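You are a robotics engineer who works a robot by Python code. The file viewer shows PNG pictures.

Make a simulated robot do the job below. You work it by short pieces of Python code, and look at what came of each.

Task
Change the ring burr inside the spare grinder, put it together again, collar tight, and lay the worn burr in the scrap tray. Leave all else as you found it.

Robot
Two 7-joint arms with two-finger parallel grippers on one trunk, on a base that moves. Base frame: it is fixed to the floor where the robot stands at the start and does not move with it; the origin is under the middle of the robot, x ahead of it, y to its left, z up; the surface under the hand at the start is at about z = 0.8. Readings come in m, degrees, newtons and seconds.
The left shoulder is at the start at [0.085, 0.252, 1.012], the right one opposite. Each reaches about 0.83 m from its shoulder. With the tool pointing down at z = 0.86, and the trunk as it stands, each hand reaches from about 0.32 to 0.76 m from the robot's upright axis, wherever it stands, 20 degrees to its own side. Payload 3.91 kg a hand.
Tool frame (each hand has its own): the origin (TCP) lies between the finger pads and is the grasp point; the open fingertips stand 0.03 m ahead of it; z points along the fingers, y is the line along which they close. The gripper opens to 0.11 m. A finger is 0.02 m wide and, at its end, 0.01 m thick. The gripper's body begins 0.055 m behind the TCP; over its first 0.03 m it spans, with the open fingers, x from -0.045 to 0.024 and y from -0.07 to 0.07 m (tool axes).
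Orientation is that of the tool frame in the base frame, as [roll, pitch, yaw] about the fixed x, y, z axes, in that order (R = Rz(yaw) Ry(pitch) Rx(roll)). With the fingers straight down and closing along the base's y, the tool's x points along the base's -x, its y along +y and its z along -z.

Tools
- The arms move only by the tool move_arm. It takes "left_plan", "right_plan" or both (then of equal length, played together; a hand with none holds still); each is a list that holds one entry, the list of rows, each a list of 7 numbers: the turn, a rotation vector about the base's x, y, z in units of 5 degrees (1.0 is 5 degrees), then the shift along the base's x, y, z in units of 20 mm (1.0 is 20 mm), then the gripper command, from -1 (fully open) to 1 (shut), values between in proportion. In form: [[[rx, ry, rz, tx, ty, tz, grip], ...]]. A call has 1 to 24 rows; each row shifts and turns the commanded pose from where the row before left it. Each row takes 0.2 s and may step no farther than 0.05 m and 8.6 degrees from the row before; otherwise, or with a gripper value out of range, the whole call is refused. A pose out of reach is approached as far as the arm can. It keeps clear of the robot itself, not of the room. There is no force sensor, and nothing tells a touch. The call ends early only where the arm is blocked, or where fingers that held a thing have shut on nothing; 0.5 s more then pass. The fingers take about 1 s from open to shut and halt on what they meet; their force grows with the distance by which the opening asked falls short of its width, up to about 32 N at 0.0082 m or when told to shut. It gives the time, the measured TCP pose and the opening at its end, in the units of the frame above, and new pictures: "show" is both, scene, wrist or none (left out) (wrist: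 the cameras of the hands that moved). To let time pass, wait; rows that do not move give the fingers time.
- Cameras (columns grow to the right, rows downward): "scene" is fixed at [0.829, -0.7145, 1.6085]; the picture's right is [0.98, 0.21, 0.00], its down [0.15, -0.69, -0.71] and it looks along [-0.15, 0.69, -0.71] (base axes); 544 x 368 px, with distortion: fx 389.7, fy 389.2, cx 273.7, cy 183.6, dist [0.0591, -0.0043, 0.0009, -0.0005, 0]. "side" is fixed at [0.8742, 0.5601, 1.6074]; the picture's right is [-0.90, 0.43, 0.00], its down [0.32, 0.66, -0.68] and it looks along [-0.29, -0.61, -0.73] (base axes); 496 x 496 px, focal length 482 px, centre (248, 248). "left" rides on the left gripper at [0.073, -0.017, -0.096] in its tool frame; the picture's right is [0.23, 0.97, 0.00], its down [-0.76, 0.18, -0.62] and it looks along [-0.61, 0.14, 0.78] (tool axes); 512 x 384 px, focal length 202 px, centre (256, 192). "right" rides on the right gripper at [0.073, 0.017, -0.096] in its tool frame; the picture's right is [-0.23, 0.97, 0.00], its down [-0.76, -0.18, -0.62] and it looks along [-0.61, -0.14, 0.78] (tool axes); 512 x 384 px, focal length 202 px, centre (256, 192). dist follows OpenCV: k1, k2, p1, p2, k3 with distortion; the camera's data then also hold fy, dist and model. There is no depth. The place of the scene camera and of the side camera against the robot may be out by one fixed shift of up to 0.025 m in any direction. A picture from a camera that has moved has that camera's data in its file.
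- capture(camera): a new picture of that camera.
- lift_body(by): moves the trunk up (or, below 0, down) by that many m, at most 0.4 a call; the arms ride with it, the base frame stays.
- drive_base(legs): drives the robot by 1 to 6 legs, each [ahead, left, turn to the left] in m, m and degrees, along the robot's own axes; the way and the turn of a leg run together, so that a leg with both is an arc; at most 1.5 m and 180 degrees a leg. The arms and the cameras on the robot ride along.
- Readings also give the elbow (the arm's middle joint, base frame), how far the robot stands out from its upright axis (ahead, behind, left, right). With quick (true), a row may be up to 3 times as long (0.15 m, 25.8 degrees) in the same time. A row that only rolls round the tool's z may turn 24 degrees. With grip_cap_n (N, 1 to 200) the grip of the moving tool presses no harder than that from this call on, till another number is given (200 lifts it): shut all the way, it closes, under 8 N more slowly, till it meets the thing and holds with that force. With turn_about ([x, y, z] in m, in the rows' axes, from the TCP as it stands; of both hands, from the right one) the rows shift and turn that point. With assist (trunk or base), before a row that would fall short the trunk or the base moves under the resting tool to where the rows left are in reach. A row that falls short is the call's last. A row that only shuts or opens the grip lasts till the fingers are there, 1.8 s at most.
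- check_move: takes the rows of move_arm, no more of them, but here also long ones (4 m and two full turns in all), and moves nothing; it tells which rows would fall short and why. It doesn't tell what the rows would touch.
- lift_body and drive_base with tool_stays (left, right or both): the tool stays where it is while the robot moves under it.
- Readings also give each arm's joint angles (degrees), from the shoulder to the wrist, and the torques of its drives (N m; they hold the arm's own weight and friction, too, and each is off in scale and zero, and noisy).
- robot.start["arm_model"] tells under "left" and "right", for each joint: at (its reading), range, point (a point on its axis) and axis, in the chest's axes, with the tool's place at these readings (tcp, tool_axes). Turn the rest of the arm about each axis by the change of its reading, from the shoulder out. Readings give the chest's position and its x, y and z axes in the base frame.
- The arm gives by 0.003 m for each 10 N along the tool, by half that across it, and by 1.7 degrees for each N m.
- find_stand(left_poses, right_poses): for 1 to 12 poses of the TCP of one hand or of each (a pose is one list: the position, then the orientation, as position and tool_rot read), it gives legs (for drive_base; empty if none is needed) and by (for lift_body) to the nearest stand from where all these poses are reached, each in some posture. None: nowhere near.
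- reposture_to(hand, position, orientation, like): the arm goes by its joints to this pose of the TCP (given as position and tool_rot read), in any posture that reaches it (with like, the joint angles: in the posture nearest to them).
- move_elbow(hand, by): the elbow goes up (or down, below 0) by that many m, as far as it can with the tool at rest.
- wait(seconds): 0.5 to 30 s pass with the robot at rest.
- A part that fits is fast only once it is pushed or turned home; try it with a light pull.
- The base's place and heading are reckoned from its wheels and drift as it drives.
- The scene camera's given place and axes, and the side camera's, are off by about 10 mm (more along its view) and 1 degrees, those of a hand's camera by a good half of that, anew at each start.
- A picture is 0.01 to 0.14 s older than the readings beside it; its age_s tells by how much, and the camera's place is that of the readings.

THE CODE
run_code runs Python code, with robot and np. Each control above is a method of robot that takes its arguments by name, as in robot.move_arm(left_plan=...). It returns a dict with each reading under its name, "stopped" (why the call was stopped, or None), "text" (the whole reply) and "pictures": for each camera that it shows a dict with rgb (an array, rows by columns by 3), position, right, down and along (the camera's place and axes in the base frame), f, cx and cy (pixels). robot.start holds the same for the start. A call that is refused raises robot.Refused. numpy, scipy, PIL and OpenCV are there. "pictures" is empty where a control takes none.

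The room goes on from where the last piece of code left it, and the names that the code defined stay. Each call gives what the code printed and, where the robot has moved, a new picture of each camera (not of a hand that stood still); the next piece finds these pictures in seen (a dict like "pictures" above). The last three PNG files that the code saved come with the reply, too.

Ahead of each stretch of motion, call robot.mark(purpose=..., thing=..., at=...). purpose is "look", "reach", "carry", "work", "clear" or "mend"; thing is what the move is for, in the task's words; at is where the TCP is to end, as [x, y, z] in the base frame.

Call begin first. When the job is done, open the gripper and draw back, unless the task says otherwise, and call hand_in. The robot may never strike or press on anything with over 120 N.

Request:
begin()

```text
The code runs in /workdir/runs/start0.
time_s: 0.0
left_position: [0.3786, 0.2092, 1.157]
left_tool_rot: [-179.9, 0.0, -179.9]
left_opening: 0.1104
left_joint angles: [169.0, 43.3, -83.6, 102.9, 132.9, -115.2, 71.7]
left_joint torques: [10.88, -2.17, 4.4, -4.28, 0.15, -0.08, 0.0]
left_elbow: [0.2726, 0.4561, 1.1945]
right_position: [0.4253, -0.076, 1.1496]
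right_tool_rot: [179.9, -0.1, 179.9]
right_opening: 0.1103
right_joint angles: [157.9, 19.9, -74.3, 87.6, -57.1, 115.2, -100.2]
right_joint torques: [13.69, 0.83, 6.96, -3.92, 0.13, 0.27, -0.19]
right_elbow: [0.3513, -0.3369, 1.196]
trunk travel left (down, up): [-0.272, 0.242]
robot x, y, heading: [0.0012, -0.0003, -0.3]
stands out: [0.471, 0.319, 0.528, 0.41]
chest position: [0.0689, 0.0003, 1.0229]
chest axes: [[0.8185, 0.0, -0.5745], [0.0, 1.0, 0.0], [0.5745, 0.0, 0.8185]]
at 0 s; pictures: scene, right, left, side
```

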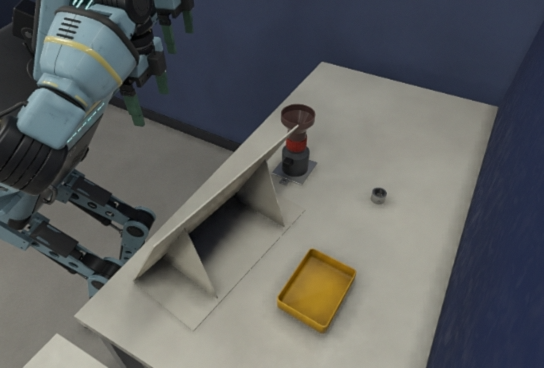

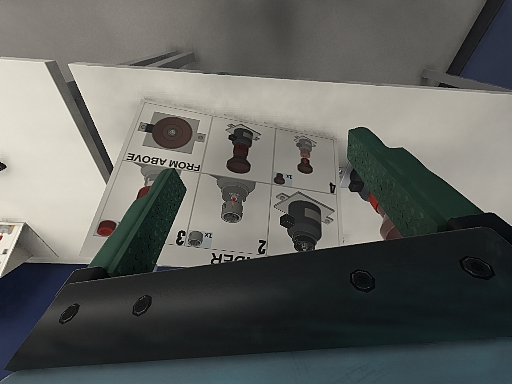

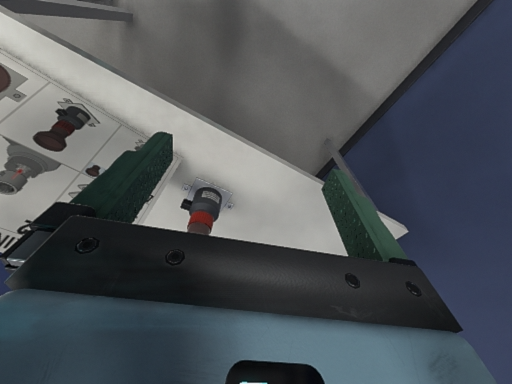

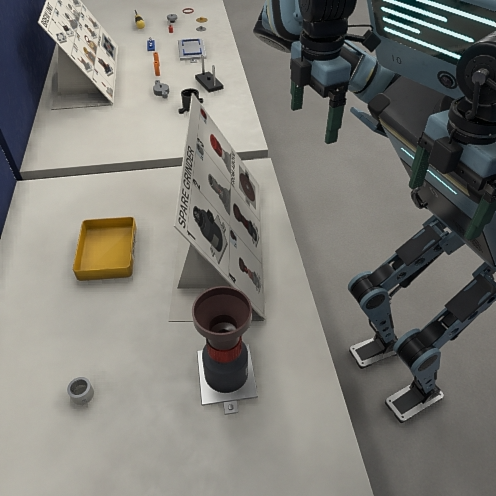

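```python
from PIL import Image
import cv2
S=robot.start
print(S.keys())
print(S['text'])
for k,p in S['pictures'].items():
    print(k,{a:(b if a!='rgb' else b.shape) for a,b in p.items()})
print(S['arm_model'])
def crop(p,box,s,name,rot=0):
    im=Image.fromarray(p['rgb'] if isinstance(p,dict) else p).crop(box)
    im=im.resize((int(im.width*s),int(im.height*s)),Image.LANCZOS)
    if rot: im=im.rotate(rot,expand=True)
    im.save(name)
crop(S['pictures']['right'],(60,80,400,290),4,'a.png',180)
crop(S['pictures']['side'],(150,80,290,430),4,'b.png')
crop(S['pictures']['scene'],(240,80,420,230),6,'c.png')
```

```text
dict_keys(['stopped', 'text', 'time_s', 'left_position', 'left_tool_rot', 'left_opening', 'left_joint angles', 'left_joint torques', 'left_elbow', 'right_position', 'right_tool_rot', 'right_opening', 'right_joint angles', 'right_joint torques', 'right_elbow', 'trunk travel left (down, up)', 'robot x, y, heading', 'stands out', 'chest position', 'chest axes', 'pictures', 'arm_model'])
time_s: 0.0
left_position: [0.3786, 0.2092, 1.157]
left_tool_rot: [-179.9, 0.0, -179.9]
left_opening: 0.1104
left_joint angles: [169.0, 43.3, -83.6, 102.9, 132.9, -115.2, 71.7]
left_joint torques: [10.88, -2.17, 4.4, -4.28, 0.15, -0.08, 0.0]
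left_elbow: [0.2726, 0.4561, 1.1945]
right_position: [0.4253, -0.076, 1.1496]
right_tool_rot: [179.9, -0.1, 179.9]
right_opening: 0.1103
right_joint angles: [157.9, 19.9, -74.3, 87.6, -57.1, 115.2, -100.2]
right_joint torques: [13.69, 0.83, 6.96, -3.92, 0.13, 0.27, -0.19]
right_elbow: [0.3513, -0.3369, 1.196]
trunk travel left (down, up): [-0.272, 0.242]
robot x, y, heading: [0.0012, -0.0003, -0.3]
stands out: [0.471, 0.319, 0.528, 0.41]
chest position: [0.0689, 0.0003, 1.0229]
chest axes: [[0.8185, 0.0, -0.5745], [0.0, 1.0, 0.0], [0.5745, 0.0, 0.8185]]
scene {'position': array([ 0.829 , -0.7145,  1.6085]), 'right': array([0.9773, 0.2116, 0.    ]), 'down': array([ 0.1497, -0.6914, -0.7068]), 'along': array([-0.1496,  0.6908, -0.7074]), 'f': 389.7, 'cx': 273.7, 'cy': 183.6, 'fy': 389.2, 'dist': array([ 0.0591, -0.0043,  0.0009, -0.0005,  0.    ]), 'model': 'radial', 'age_s': 0.075, 'rgb': (368, 544, 3)}
right {'position': array([ 0.3535, -0.0584,  1.2467]), 'right': array([ 2.306e-01,  9.730e-01, -9.000e-04]), 'down': array([ 0.7617, -0.1799,  0.6225]), 'along': array([ 0.6055, -0.1442, -0.7826]), 'f': 201.8, 'cx': 256.0, 'cy': 192.0, 'age_s': 0.034, 'rgb': (384, 512, 3)}
left {'position': array([0.3046, 0.1936, 1.251 ]), 'right': array([-0.2291,  0.9735, -0.0017]), 'down': array([0.7616, 0.1803, 0.6225]), 'along': array([ 0.6063,  0.1414, -0.7826]), 'f': 201.8, 'cx': 256.0, 'cy': 192.0, 'age_s': 0.026, 'rgb': (384, 512, 3)}
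side {'position': array([0.8742, 0.5601, 1.6074]), 'right': array([-0.9025,  0.4307,  0.    ]), 'down': array([ 0.3163,  0.6629, -0.6787]), 'along': array([-0.2923, -0.6125, -0.7345]), 'f': 482.2, 'cx': 248.0, 'cy': 248.0, 'age_s': 0.072, 'rgb': (496, 496, 3)}
{'left': {'at': [169.02, 43.27, -83.62, 102.88, 132.92, -115.17, 71.67], 'range': [[-66.0, 170.0], [-23.0, 147.0], [-147.0, 147.0], [2.0, 144.0], [-164.0, 164.0], [-115.0, 115.0], [-172.0, 172.0]], 'point': [[0.02, 0.182, 0.0], [0.02, 0.252, 0.0], [0.0338, 0.3204, 0.0714], [0.0668, 0.4584, 0.2586], [0.0699, 0.3892, 0.3346], [0.0677, 0.2099, 0.4417], [0.0993, 0.2099, 0.3967]], 'axis': [[0.0, -1.0, 0.0], [-0.9817, 0.0, 0.1905], [-0.1387, -0.6854, -0.7148], [0.9901, -0.0809, -0.1146], [0.0107, 0.8583, -0.5131], [-0.7766, -0.316, -0.545], [-0.5747, 0.001, 0.8184]], 'slides': [False, False, False, False, False, False, False], 'tcp': [0.1769, 0.2097, 0.2862], 'tool_axes': [[-0.8184, -0.0017, -0.5747], [-0.0008, 1.0, -0.0018], [0.5747, -0.001, -0.8184]]}, 'right': {'at': [157.89, 19.88, -74.29, 87.58, -57.05, 115.16, -100.18], 'range': [[-66.0, 170.0], [-23.0, 147.0], [-147.0, 147.0], [2.0, 144.0], [-164.0, 164.0], [-115.0, 115.0], [-172.0, 172.0]], 'point': [[0.02, -0.182, 0.0], [0.02, -0.252, 0.0], [0.0553, -0.2859, 0.087], [0.134, -0.338, 0.3021], [0.1337, -0.2618, 0.3711], [0.1102, -0.0759, 0.4634], [0.1418, -0.0758, 0.4183]], 'axis': [[0.0, -1.0, 0.0], [0.9264, 0.0, -0.3765], [0.354, -0.34, 0.8712], [-0.9265, -0.2546, 0.2771], [-0.1125, 0.8901, 0.4416], [-0.8053, 0.1787, -0.5654], [0.5747, 0.001, -0.8183]], 'slides': [False, False, False, False, False, False, False], 'tcp': [0.2194, -0.0757, 0.3079], 'tool_axes': [[-0.8183, 0.0019, -0.5747], [0.001, 1.0, 0.0019], [0.5747, 0.001, -0.8183]]}}
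at 0 s; pictures: a.png, b.png, c.png
```

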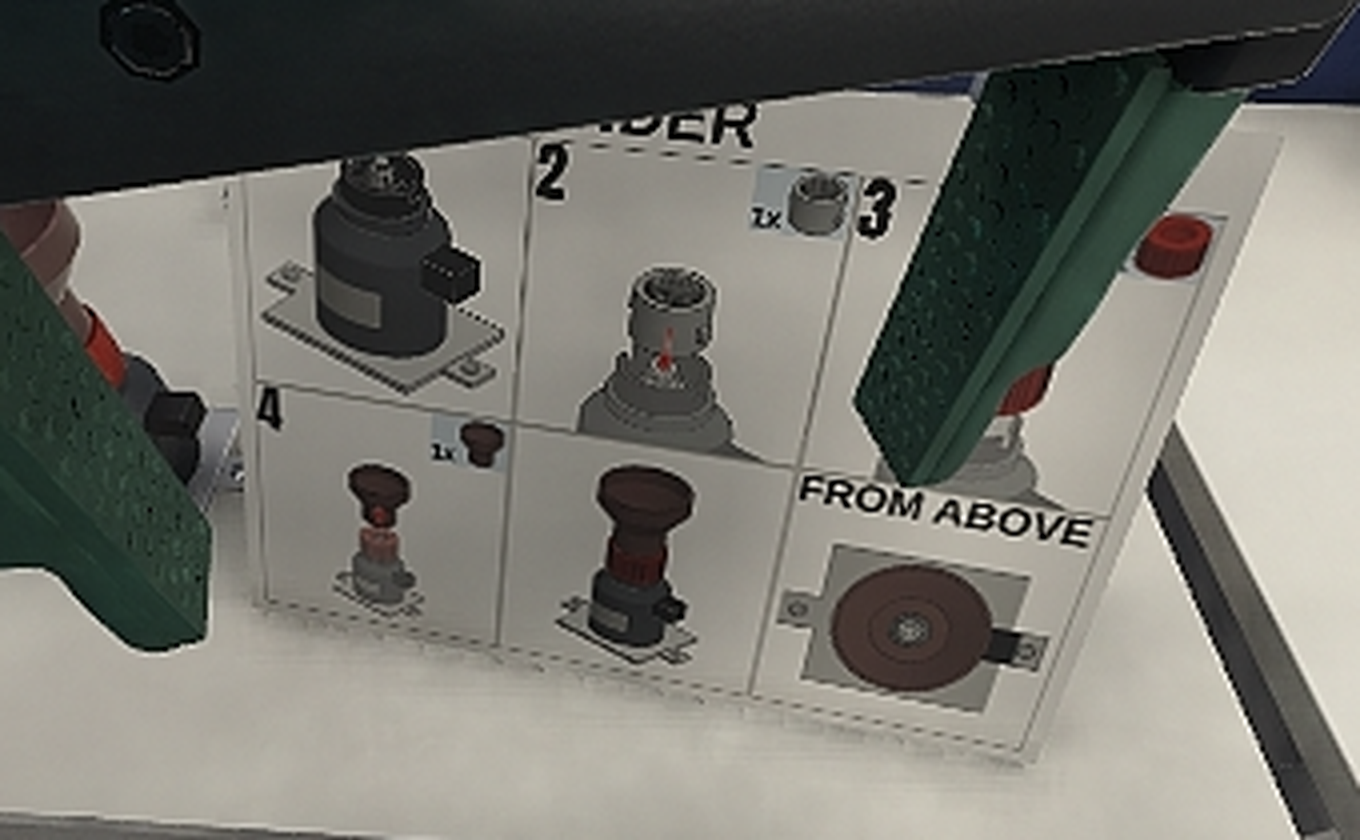

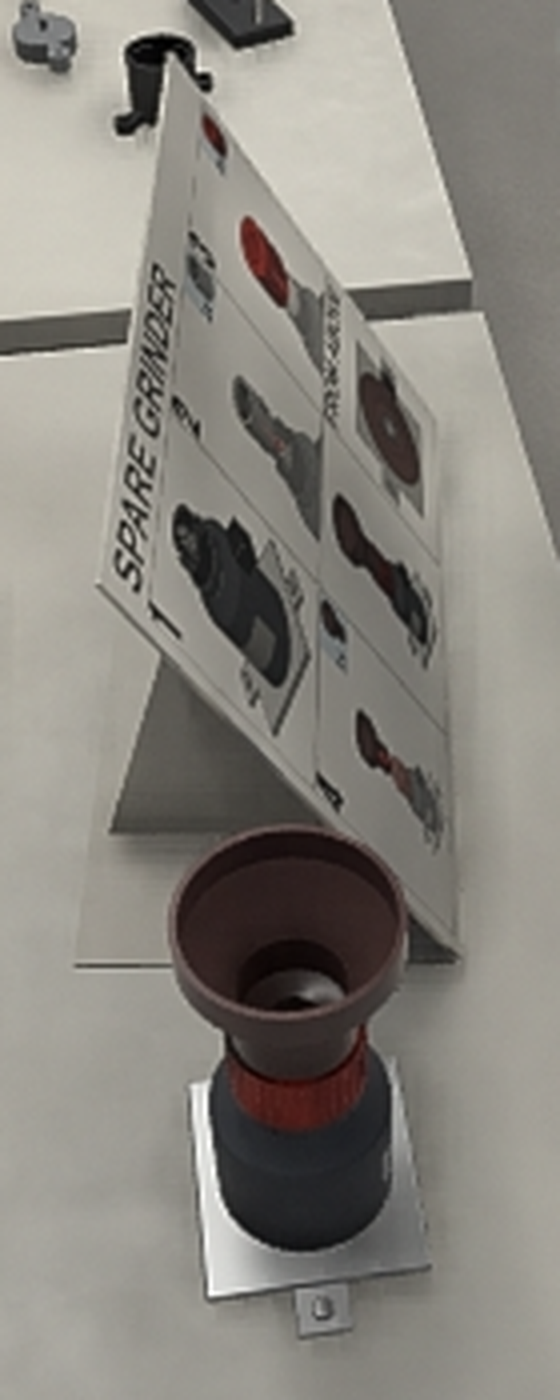

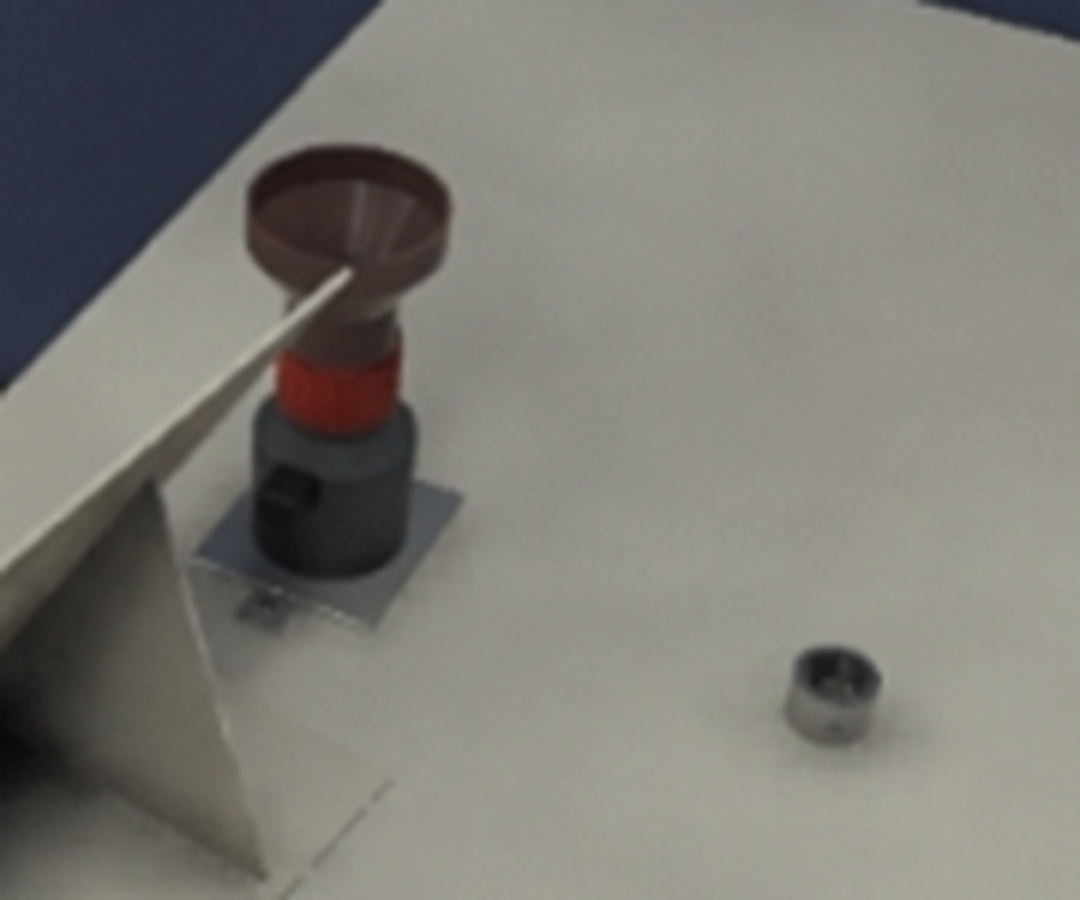

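```python
import time
def avg(cam,n=6):
    ps=[robot.capture(camera=cam)['pictures'][cam] for i in range(n)]
    p=dict(ps[-1]); p['rgb']=np.clip(np.mean([q['rgb'].astype(float) for q in ps],0)+.5,0,255).astype(np.uint8)
    return p
t=time.time()
P0={c:avg(c) for c in ['scene','side','left','right']}
print(time.time()-t)
def ray(p,uv):
    if 'dist' in p:
        K=np.array([[p['f'],0,p['cx']],[0,p['fy'],p['cy']],[0,0,1]])
        x,y=cv2.undistortPoints(np.array([[uv]],float),K,np.array(p['dist']))[0,0]
    else:
        x=(uv[0]-p['cx'])/p['f']; y=(uv[1]-p['cy'])/p['f']
    d=p['along']+x*p['right']+y*p['down']
    return np.array(p['position']),d/np.linalg.norm(d)
def onz(p,uv,z):
    o,d=ray(p,uv); return o+d*(z-o[2])/d[2]
def proj(p,X):
    X=np.atleast_2d(X)-p['position']
    z=X@p['along']; x=X@p['right']/z; y=X@p['down']/z
    if 'dist' in p:
        k1,k2,p1,p2,k3=p['dist']; r2=x*x+y*y; s=1+k1*r2+k2*r2**2+k3*r2**3
        x,y=x*s+2*p1*x*y+p2*(r2+2*x*x), y*s+p1*(r2+2*y*y)+2*p2*x*y
    return np.stack([p['cx']+p['f']*x,p['cy']+p.get('fy',p['f'])*y],1)
def tri(*obs):
    A=np.zeros((3,3));b=np.zeros(3);rs=[ray(p,uv) for p,uv in obs]
    for o,d in rs:
        M=np.eye(3)-np.outer(d,d);A+=M;b+=M@o
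    X=np.linalg.solve(A,b)
    return X,[round(float(np.linalg.norm(np.cross(X-o,d))),4) for o,d in rs]
from PIL import ImageDraw
def zoom(p,box,s,name,step=10,pts=None,gain=1,gamma=1):
    a=p['rgb'] if isinstance(p,dict) else p
    a=np.clip(255*(a.astype(float)*gain/255)**gamma,0,255).astype(np.uint8)
    im=Image.fromarray(a).crop(box); im=im.resize((int(im.width*s),int(im.height*s)),Image.BICUBIC)
    d=ImageDraw.Draw(im)
    if step:
        for x in range((box[0]//step+1)*step,box[2],step):
            d.line([((x-box[0])*s,0),((x-box[0])*s,8)],fill=(0,255,255)); d.text(((x-box[0])*s+2,8),str(x),fill=(0,255,255))
        for y in range((box[1]//step+1)*step,box[3],step):
            d.line([(0,(y-box[1])*s),(8,(y-box[1])*s)],fill=(0,255,255)); d.text((10,(y-box[1])*s-4),str(y),fill=(0,255,255))
    if pts is not None:
        for u,v in pts:
            X,Y=(u-box[0])*s,(v-box[1])*s
            d.ellipse([X-1,Y-1,X+1,Y+1],fill=(0,255,0))
    im.save(name)
    return im
zoom(P0['side'],(180,275,280,425),8,'a.png',gamma=.8)
zoom(P0['side'],(55,365,105,415),16,'b.png')
zoom(P0['left'],(0,40,260,260),5,'c.png')
```

```text
4.156681060791016
at 0 s; pictures: a.png, b.png, c.png
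```

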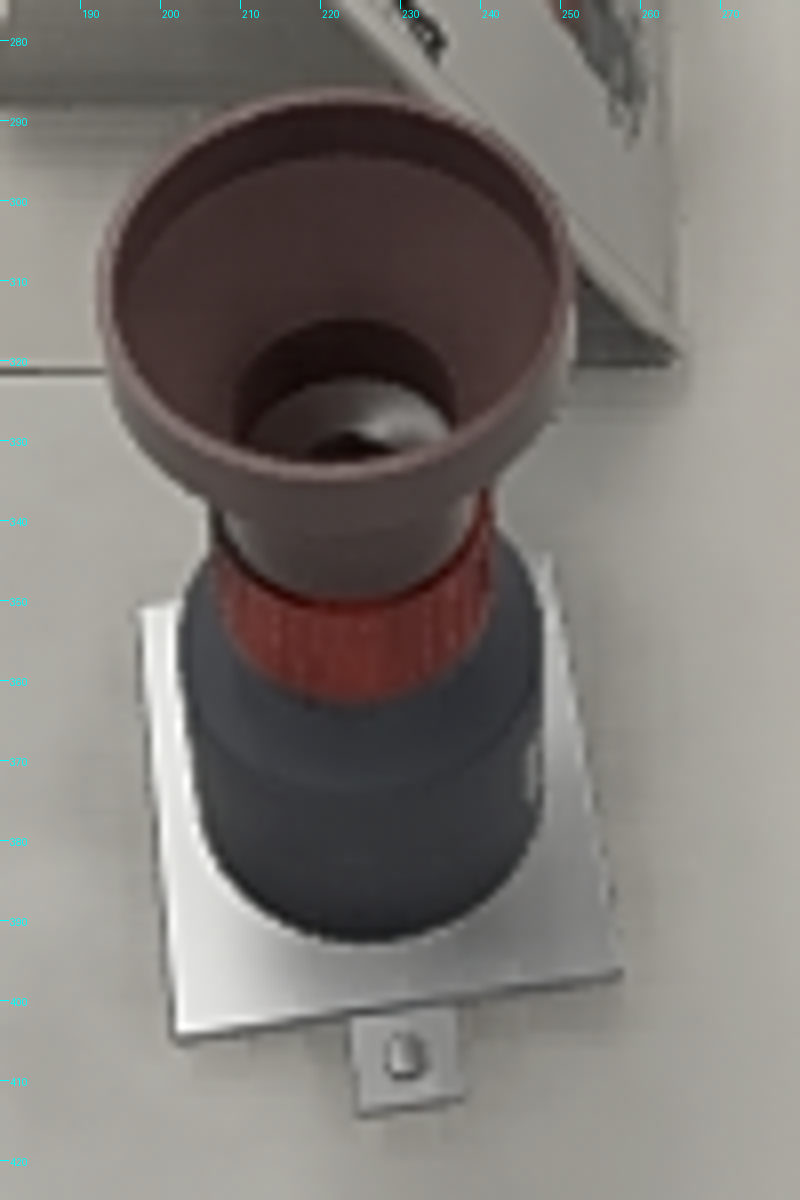

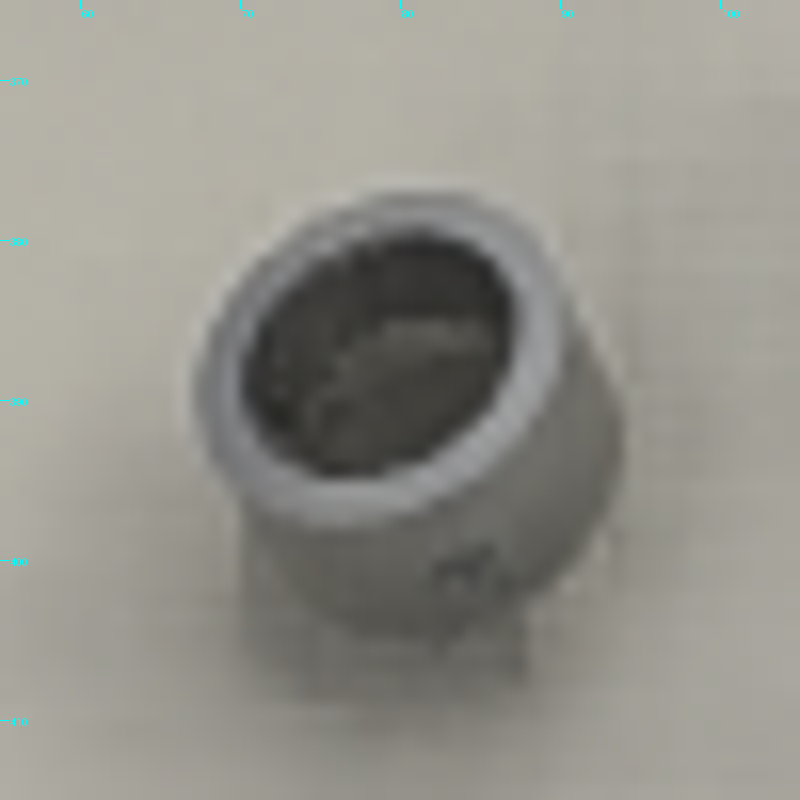

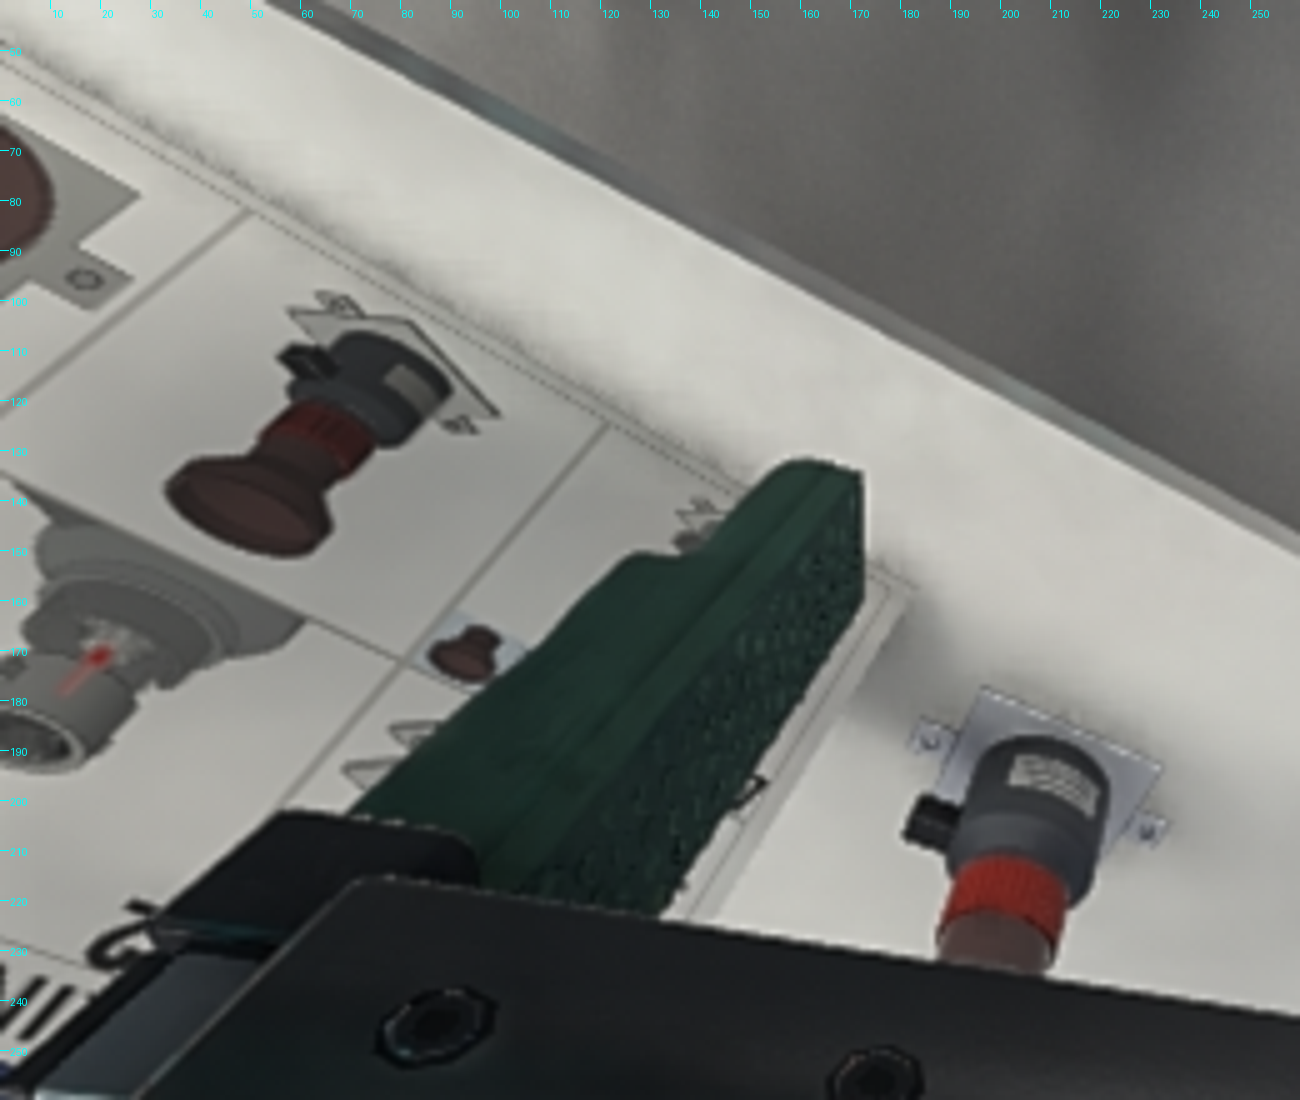

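```python
im=zoom(P0['right'],(180,165,345,270),9,'a.png',step=0,gamma=.7); im.rotate(180).save('a.png')
zoom(P0['scene'],(260,95,330,195),12,'b.png')
zoom(P0['scene'],(360,175,400,215),20,'c.png')
```

```text
at 0 s; pictures: a.png, b.png, c.png
```

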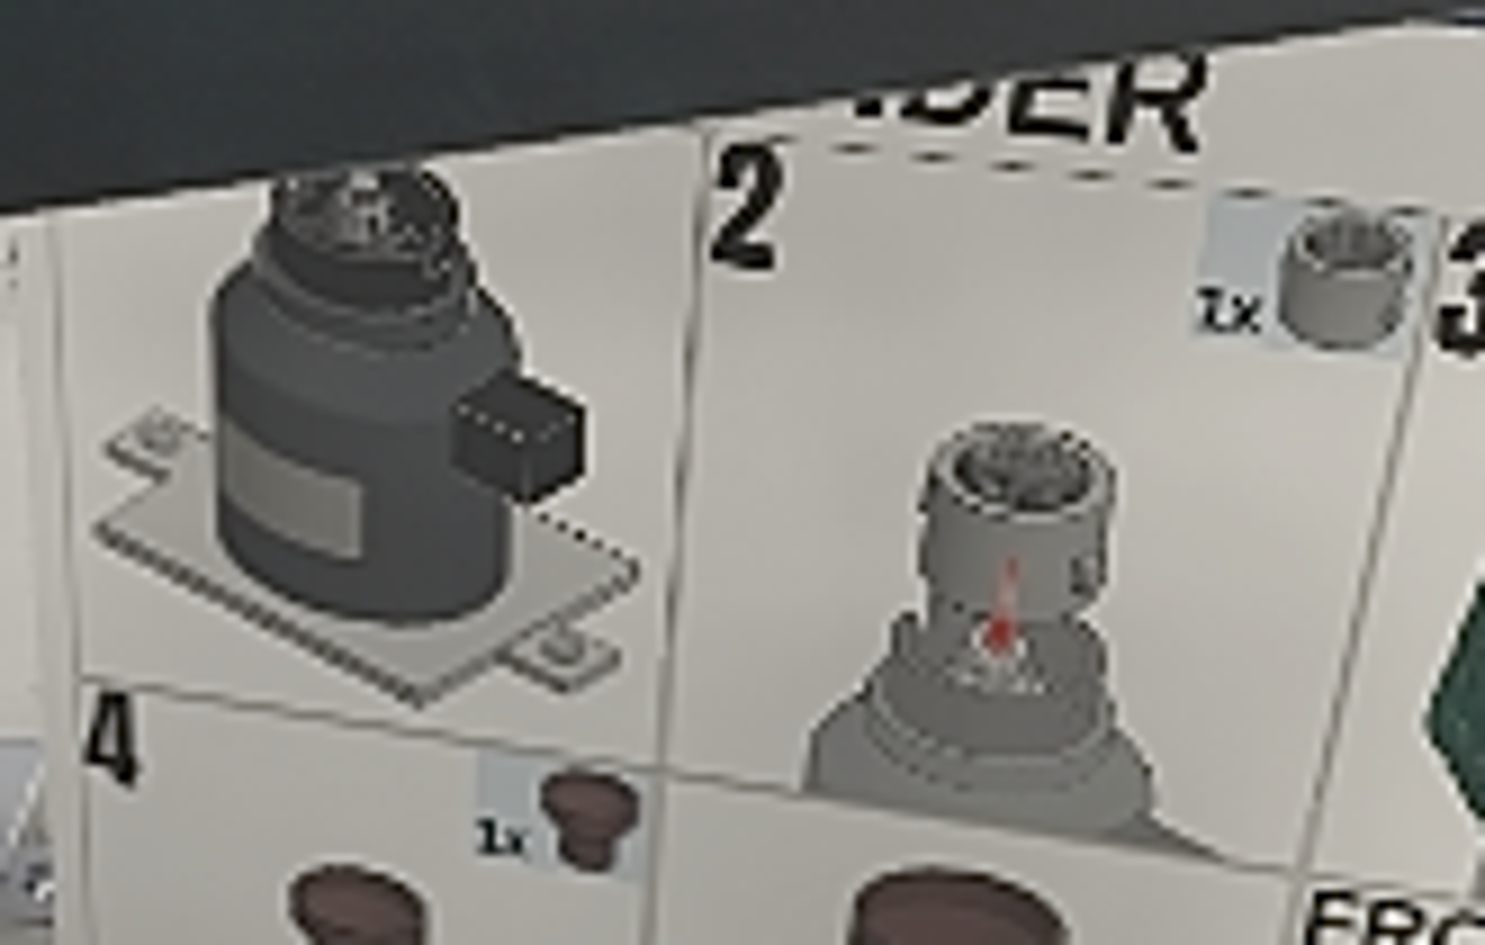

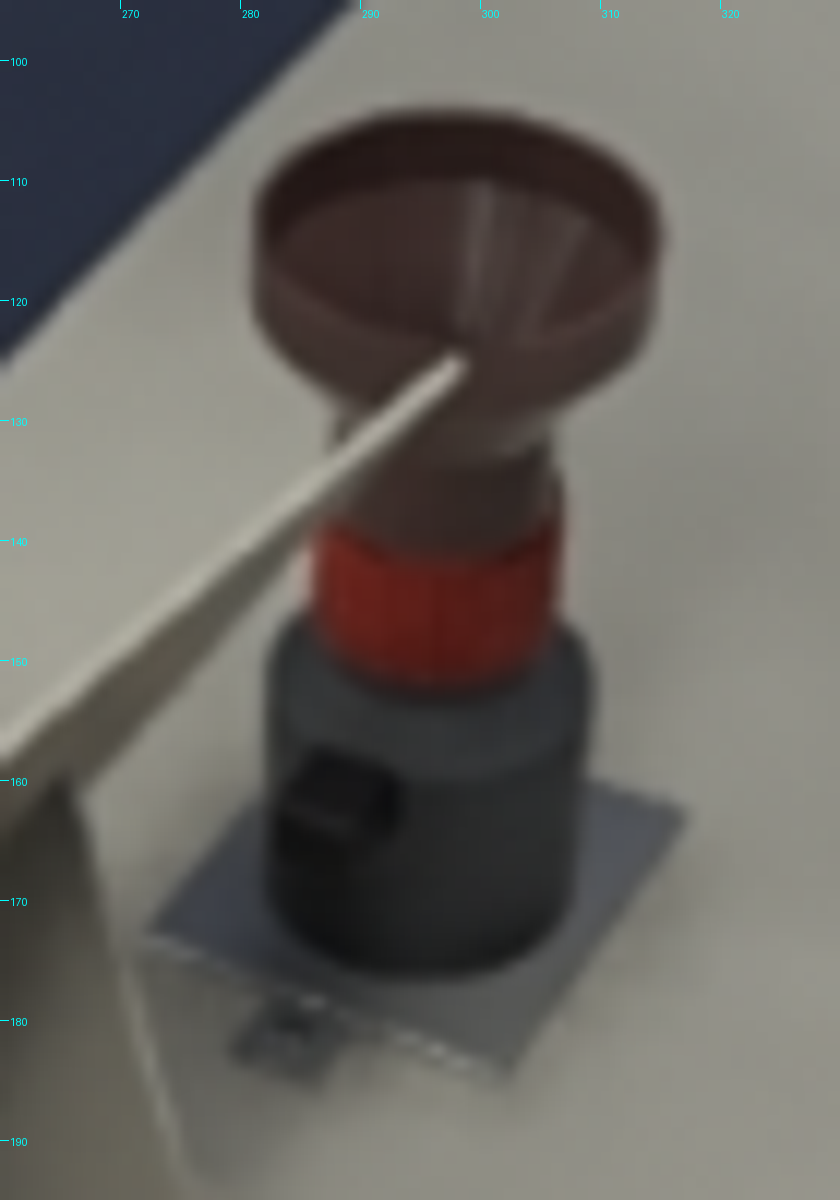

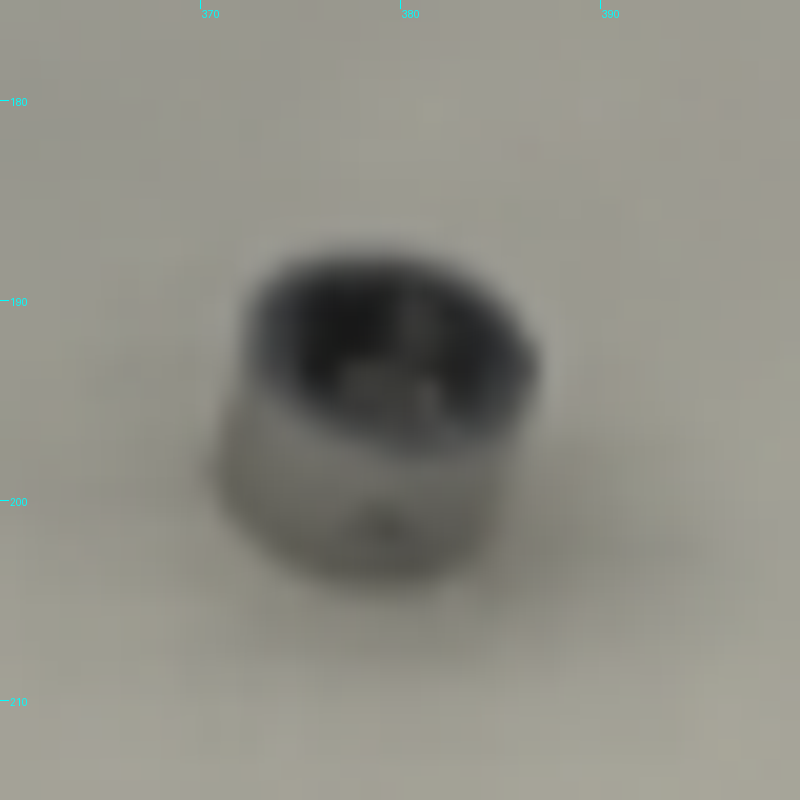

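```python
np.set_printoptions(precision=4,suppress=True)
sc,sd,L,Rr=P0['scene'],P0['side'],P0['left'],P0['right']
print('hopper top',tri((sc,(298,114)),(sd,(222,310.3))))
print('burr top',tri((sc,(379.4,192.7)),(sd,(78.7,387.3))))
print('plate far-left',tri((sc,(317.3,162.6)),(sd,(201.7,404.5))))
print('plate far-right',tri((sc,(302.3,184.2)),(sd,(197.3,351))))
print('plate near-right',tri((sc,(272,172.5)),(sd,(248.7,344.3)),(L,(196.6,177.6))))
print('plate near-left',tri((sd,(257.8,396.2)),(L,(232.4,193.6))))
print('bolt left',tri((sd,(230.6,406.5)),(L,(229.4,206.3))))
print('bolt right',tri((sc,(284.2,180)),(L,(186.4,188.3))))
print('board top left',tri((sc,(298.5,125)),(sd,(174.5,226))))
print('board bot left',tri((L,(183,158)),(sd,(265,319)),(Rr,(337,137))))
for n,uv in dict(a=(81,220),b=(134,217),c=(131,270),d=(73,272)).items(): print('tray',onz(sd,uv,.82))
for uv in [(311,248),(357,270),(323,327),(276,300)]: print('tray sc',onz(sc,uv,.82))
for uv in [(322,62),(498,107),(75,316)]: print('table sc',onz(sc,uv,.8))
for uv in [(271,158),(17,181),(373,495)]: print('table sd',onz(sd,uv,.8))
zoom(sc,(60,50,510,368),3,'a.png',step=20)
zoom(sd,(0,60,400,496),3,'b.png',step=20)
zoom(Rr,(0,0,512,300),3,'c.png',step=20)
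```

```text
hopper top (array([0.7158, 0.1515, 0.9983]), [0.0079, 0.0079])
burr top (array([0.9643, 0.0794, 0.8243]), [0.0074, 0.0074])
plate far-left (array([0.779 , 0.19  , 0.8023]), [0.0083, 0.0083])
plate far-right (array([0.7479, 0.0871, 0.8021]), [0.0073, 0.0073])
plate near-right (array([0.6494, 0.1118, 0.7989]), [0.0087, 0.0103, 0.007])
plate near-left (array([0.688 , 0.211 , 0.7846]), [0.0001, 0.0001])
bolt left (array([0.7403, 0.2091, 0.7858]), [0.0009, 0.0009])
bolt right (array([0.6841, 0.0849, 0.8074]), [0.0039, 0.0039])
board top left (array([0.7368, 0.0133, 1.0656]), [0.007, 0.007])
board bot left (array([0.5953, 0.0743, 0.791 ]), [0.0056, 0.008, 0.0111])
tray [ 0.8763 -0.3463  0.82  ]
tray [ 0.7611 -0.3026  0.82  ]
tray [ 0.8136 -0.1463  0.82  ]
tray [ 0.9264 -0.194   0.82  ]
tray sc [ 0.7988 -0.1434  0.82  ]
tray sc [ 0.9123 -0.1818  0.82  ]
tray sc [ 0.8516 -0.3347  0.82  ]
tray sc [ 0.7436 -0.2964  0.82  ]
table sc [0.7036 0.8298 0.8   ]
table sc [1.3578 0.6227 0.8   ]
table sc [ 0.3252 -0.4097  0.8   ]
table sd [ 0.3503 -0.3906  0.8   ]
table sd [ 0.9954 -0.5887  0.8   ]
table sd [0.6024 0.4398 0.8   ]
at 0 s; pictures: a.png, b.png, c.png
```

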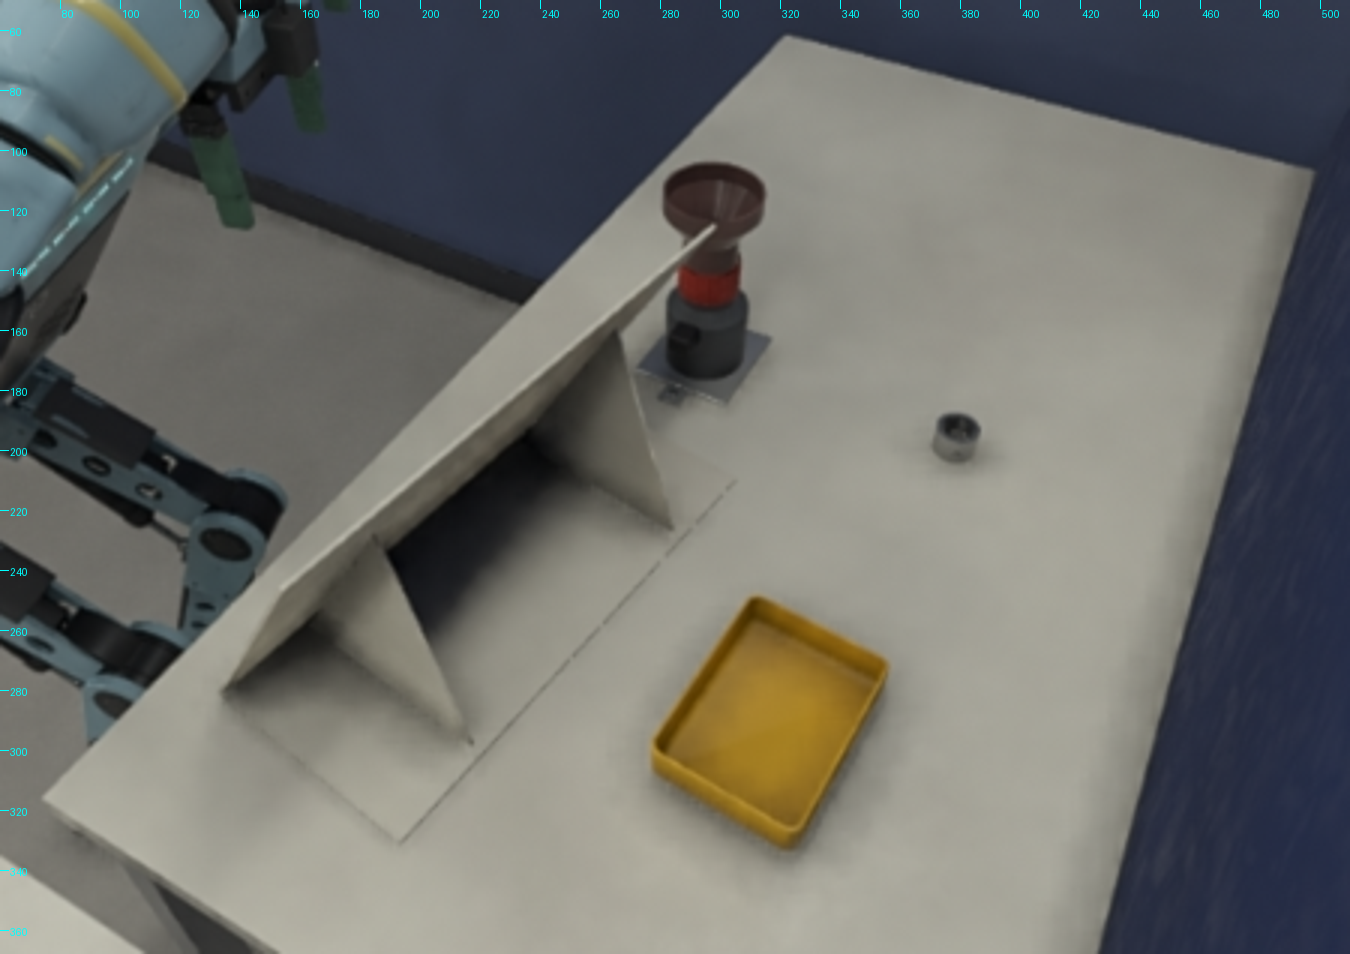

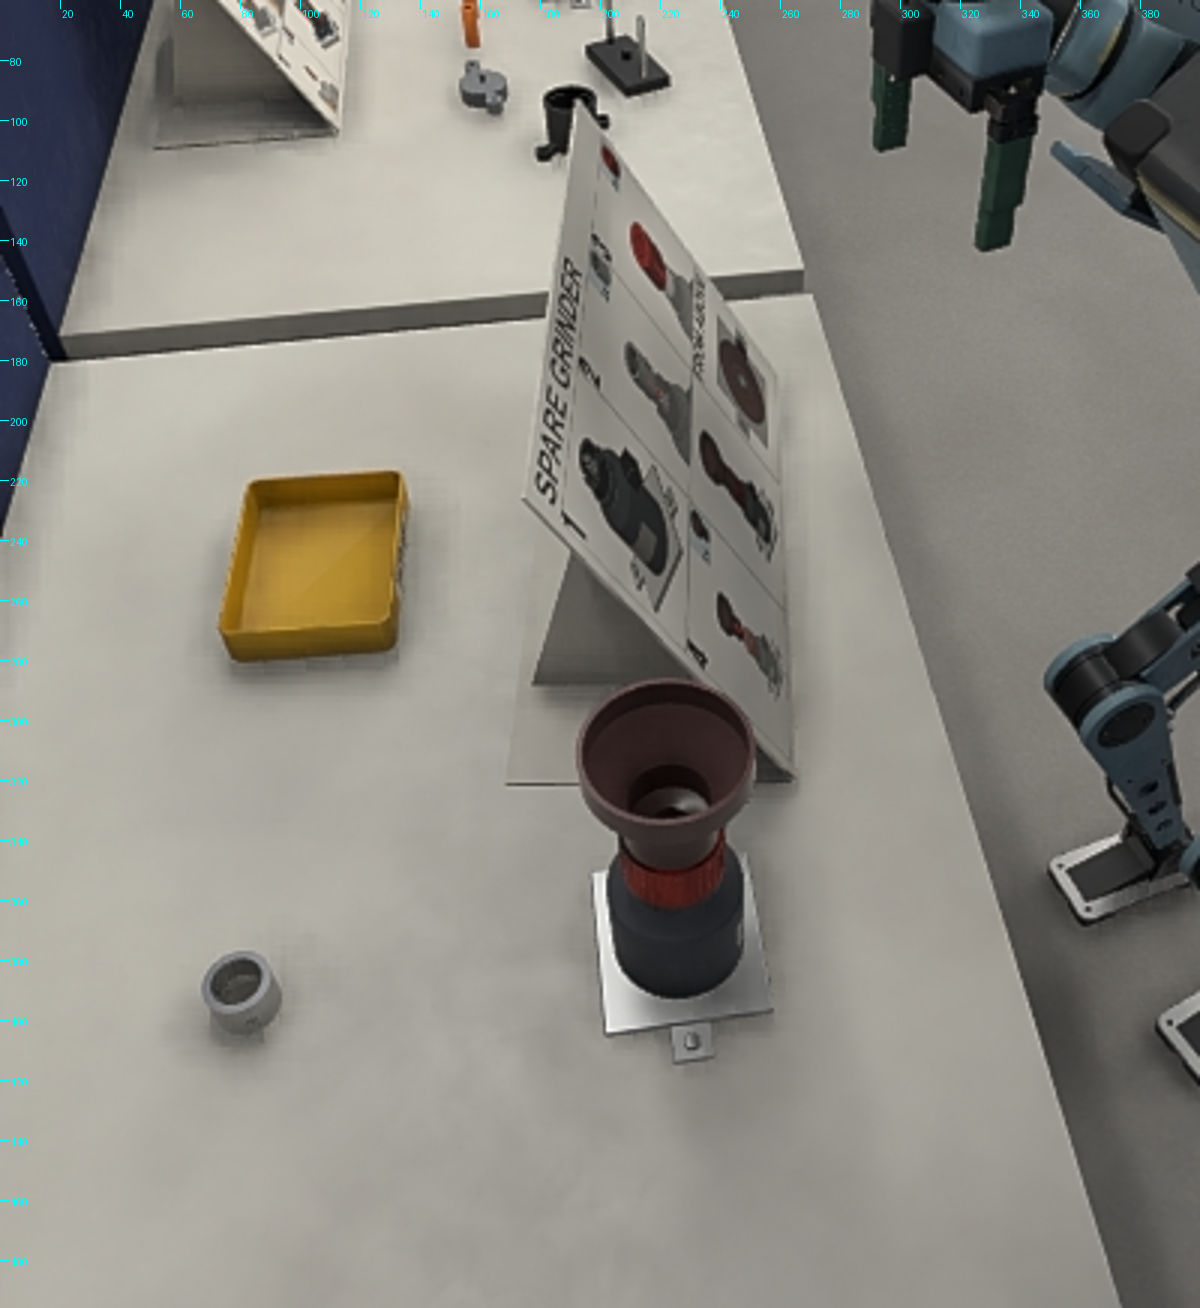

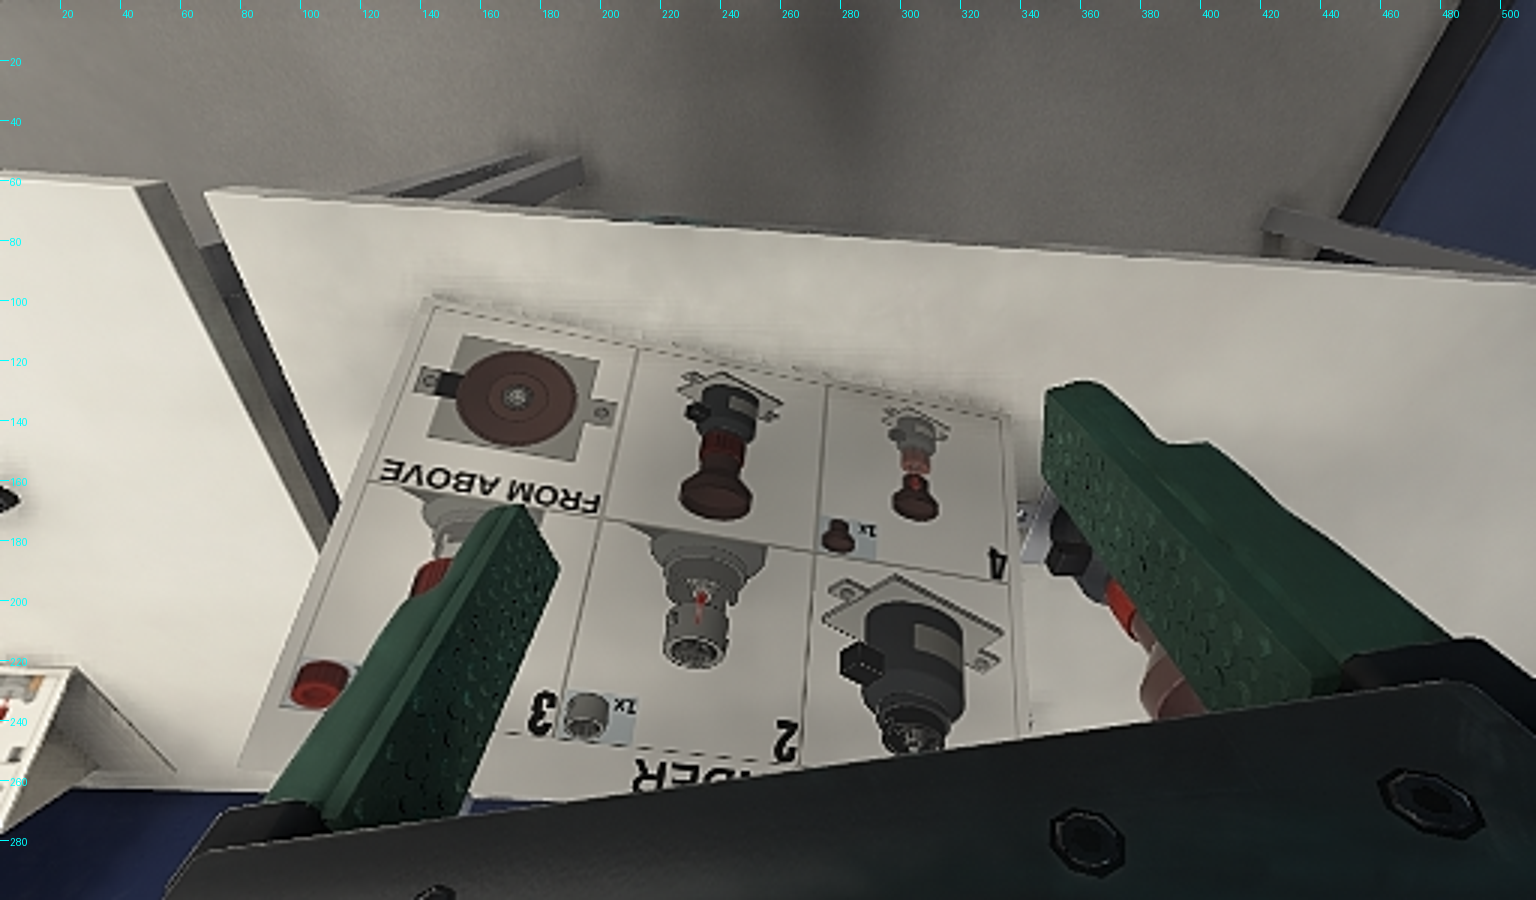

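```python
from scipy.spatial.transform import Rotation as Rot
print('board top right',tri((sd,(193,94)),(Rr,(79,256)),(sc,(154,245))))
print('board bot right',tri((sd,(259.5,184)),(Rr,(141,99)),(sc,(134,280))))
G=np.array([0.716,0.151])
def pose(x,y,z,yaw=180): return [x,y,z,180,0,yaw]
ps=[pose(*G,0.94),pose(*G,1.10),pose(0.964,0.079,0.84),pose(0.84,-0.21,0.84),pose(0.76,0.36,0.86)]
for kw in [dict(left_poses=ps),dict(right_poses=ps),dict(left_poses=ps[:3]+ps[4:],right_poses=[ps[0],ps[3]])]:
    try:
        r=robot.find_stand(**kw); print(r['text'] if r else r)
    except Exception as e: print('E',e)
print([m for m in dir(robot) if not m.startswith('_')])
```

```text
board top right (array([ 0.5544, -0.3751,  1.0637]), [0.0136, 0.0081, 0.0077])
board bot right (array([ 0.413 , -0.311 ,  0.7994]), [0.0132, 0.0093, 0.0075])
legs: [[0.3, -0.075, 0.0], [0.0, 0.0, -15.0]]
by: 0.0
legs: [[0.3, 0.225, 0.0], [0.0, 0.0, 15.0]]
by: 0.0
legs: [[0.375, 0.075, 0.0], [0.0, 0.0, -15.0]]
by: 0.1
['Refused', 'start']
at 0 s; pictures: scene, side
```

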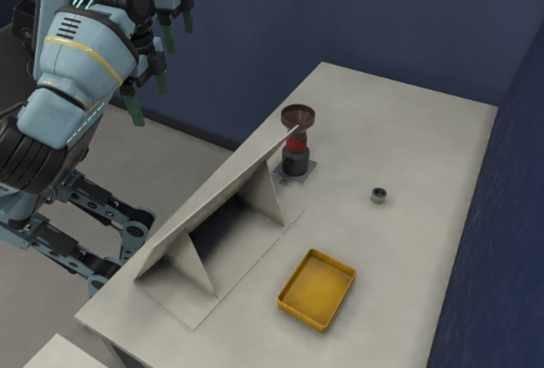

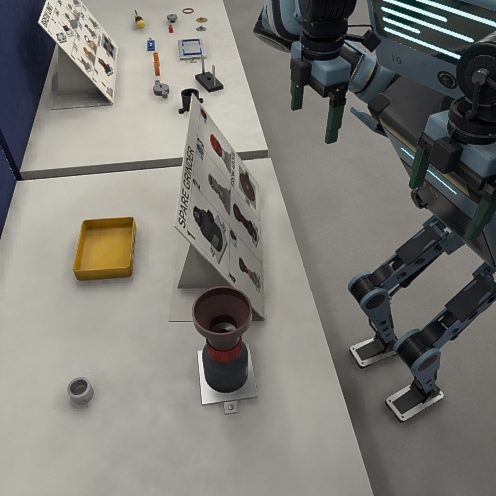

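```python
pts=[[x,0,z] for x in (-.2,-.1,0,.1,.2) for z in (0,.2,.4,.6,.8,1.0,1.2)]
zoom(sd,(240,0,496,440),3,'a.png',step=20,pts=proj(sd,np.array(pts)),gamma=.7)
zoom(sc,(0,0,220,320),4,'b.png',step=20,pts=proj(sc,np.array(pts)),gamma=.7)
print('knee R',tri((sd,(374,299)),(sc,(101,283))))
print('knee L',tri((sd,(426,364)),(sc,(133,234))))
print('toe',onz(sd,(355,357),0),onz(sd,(394,411),0))
print(proj(sd,S['chest position']),proj(sc,S['chest position']))
```

```text
knee R (array([ 0.0832, -0.1148,  0.3501]), [0.0168, 0.0168])
knee L (array([0.0667, 0.1344, 0.3144]), [0.0139, 0.0139])
toe [ 0.1119 -0.1044  0.    ] [0.1094 0.1299 0.    ]
[[480.4314 138.3556]] [[ 43.1192 108.199 ]]
at 0 s; pictures: a.png, b.png
```

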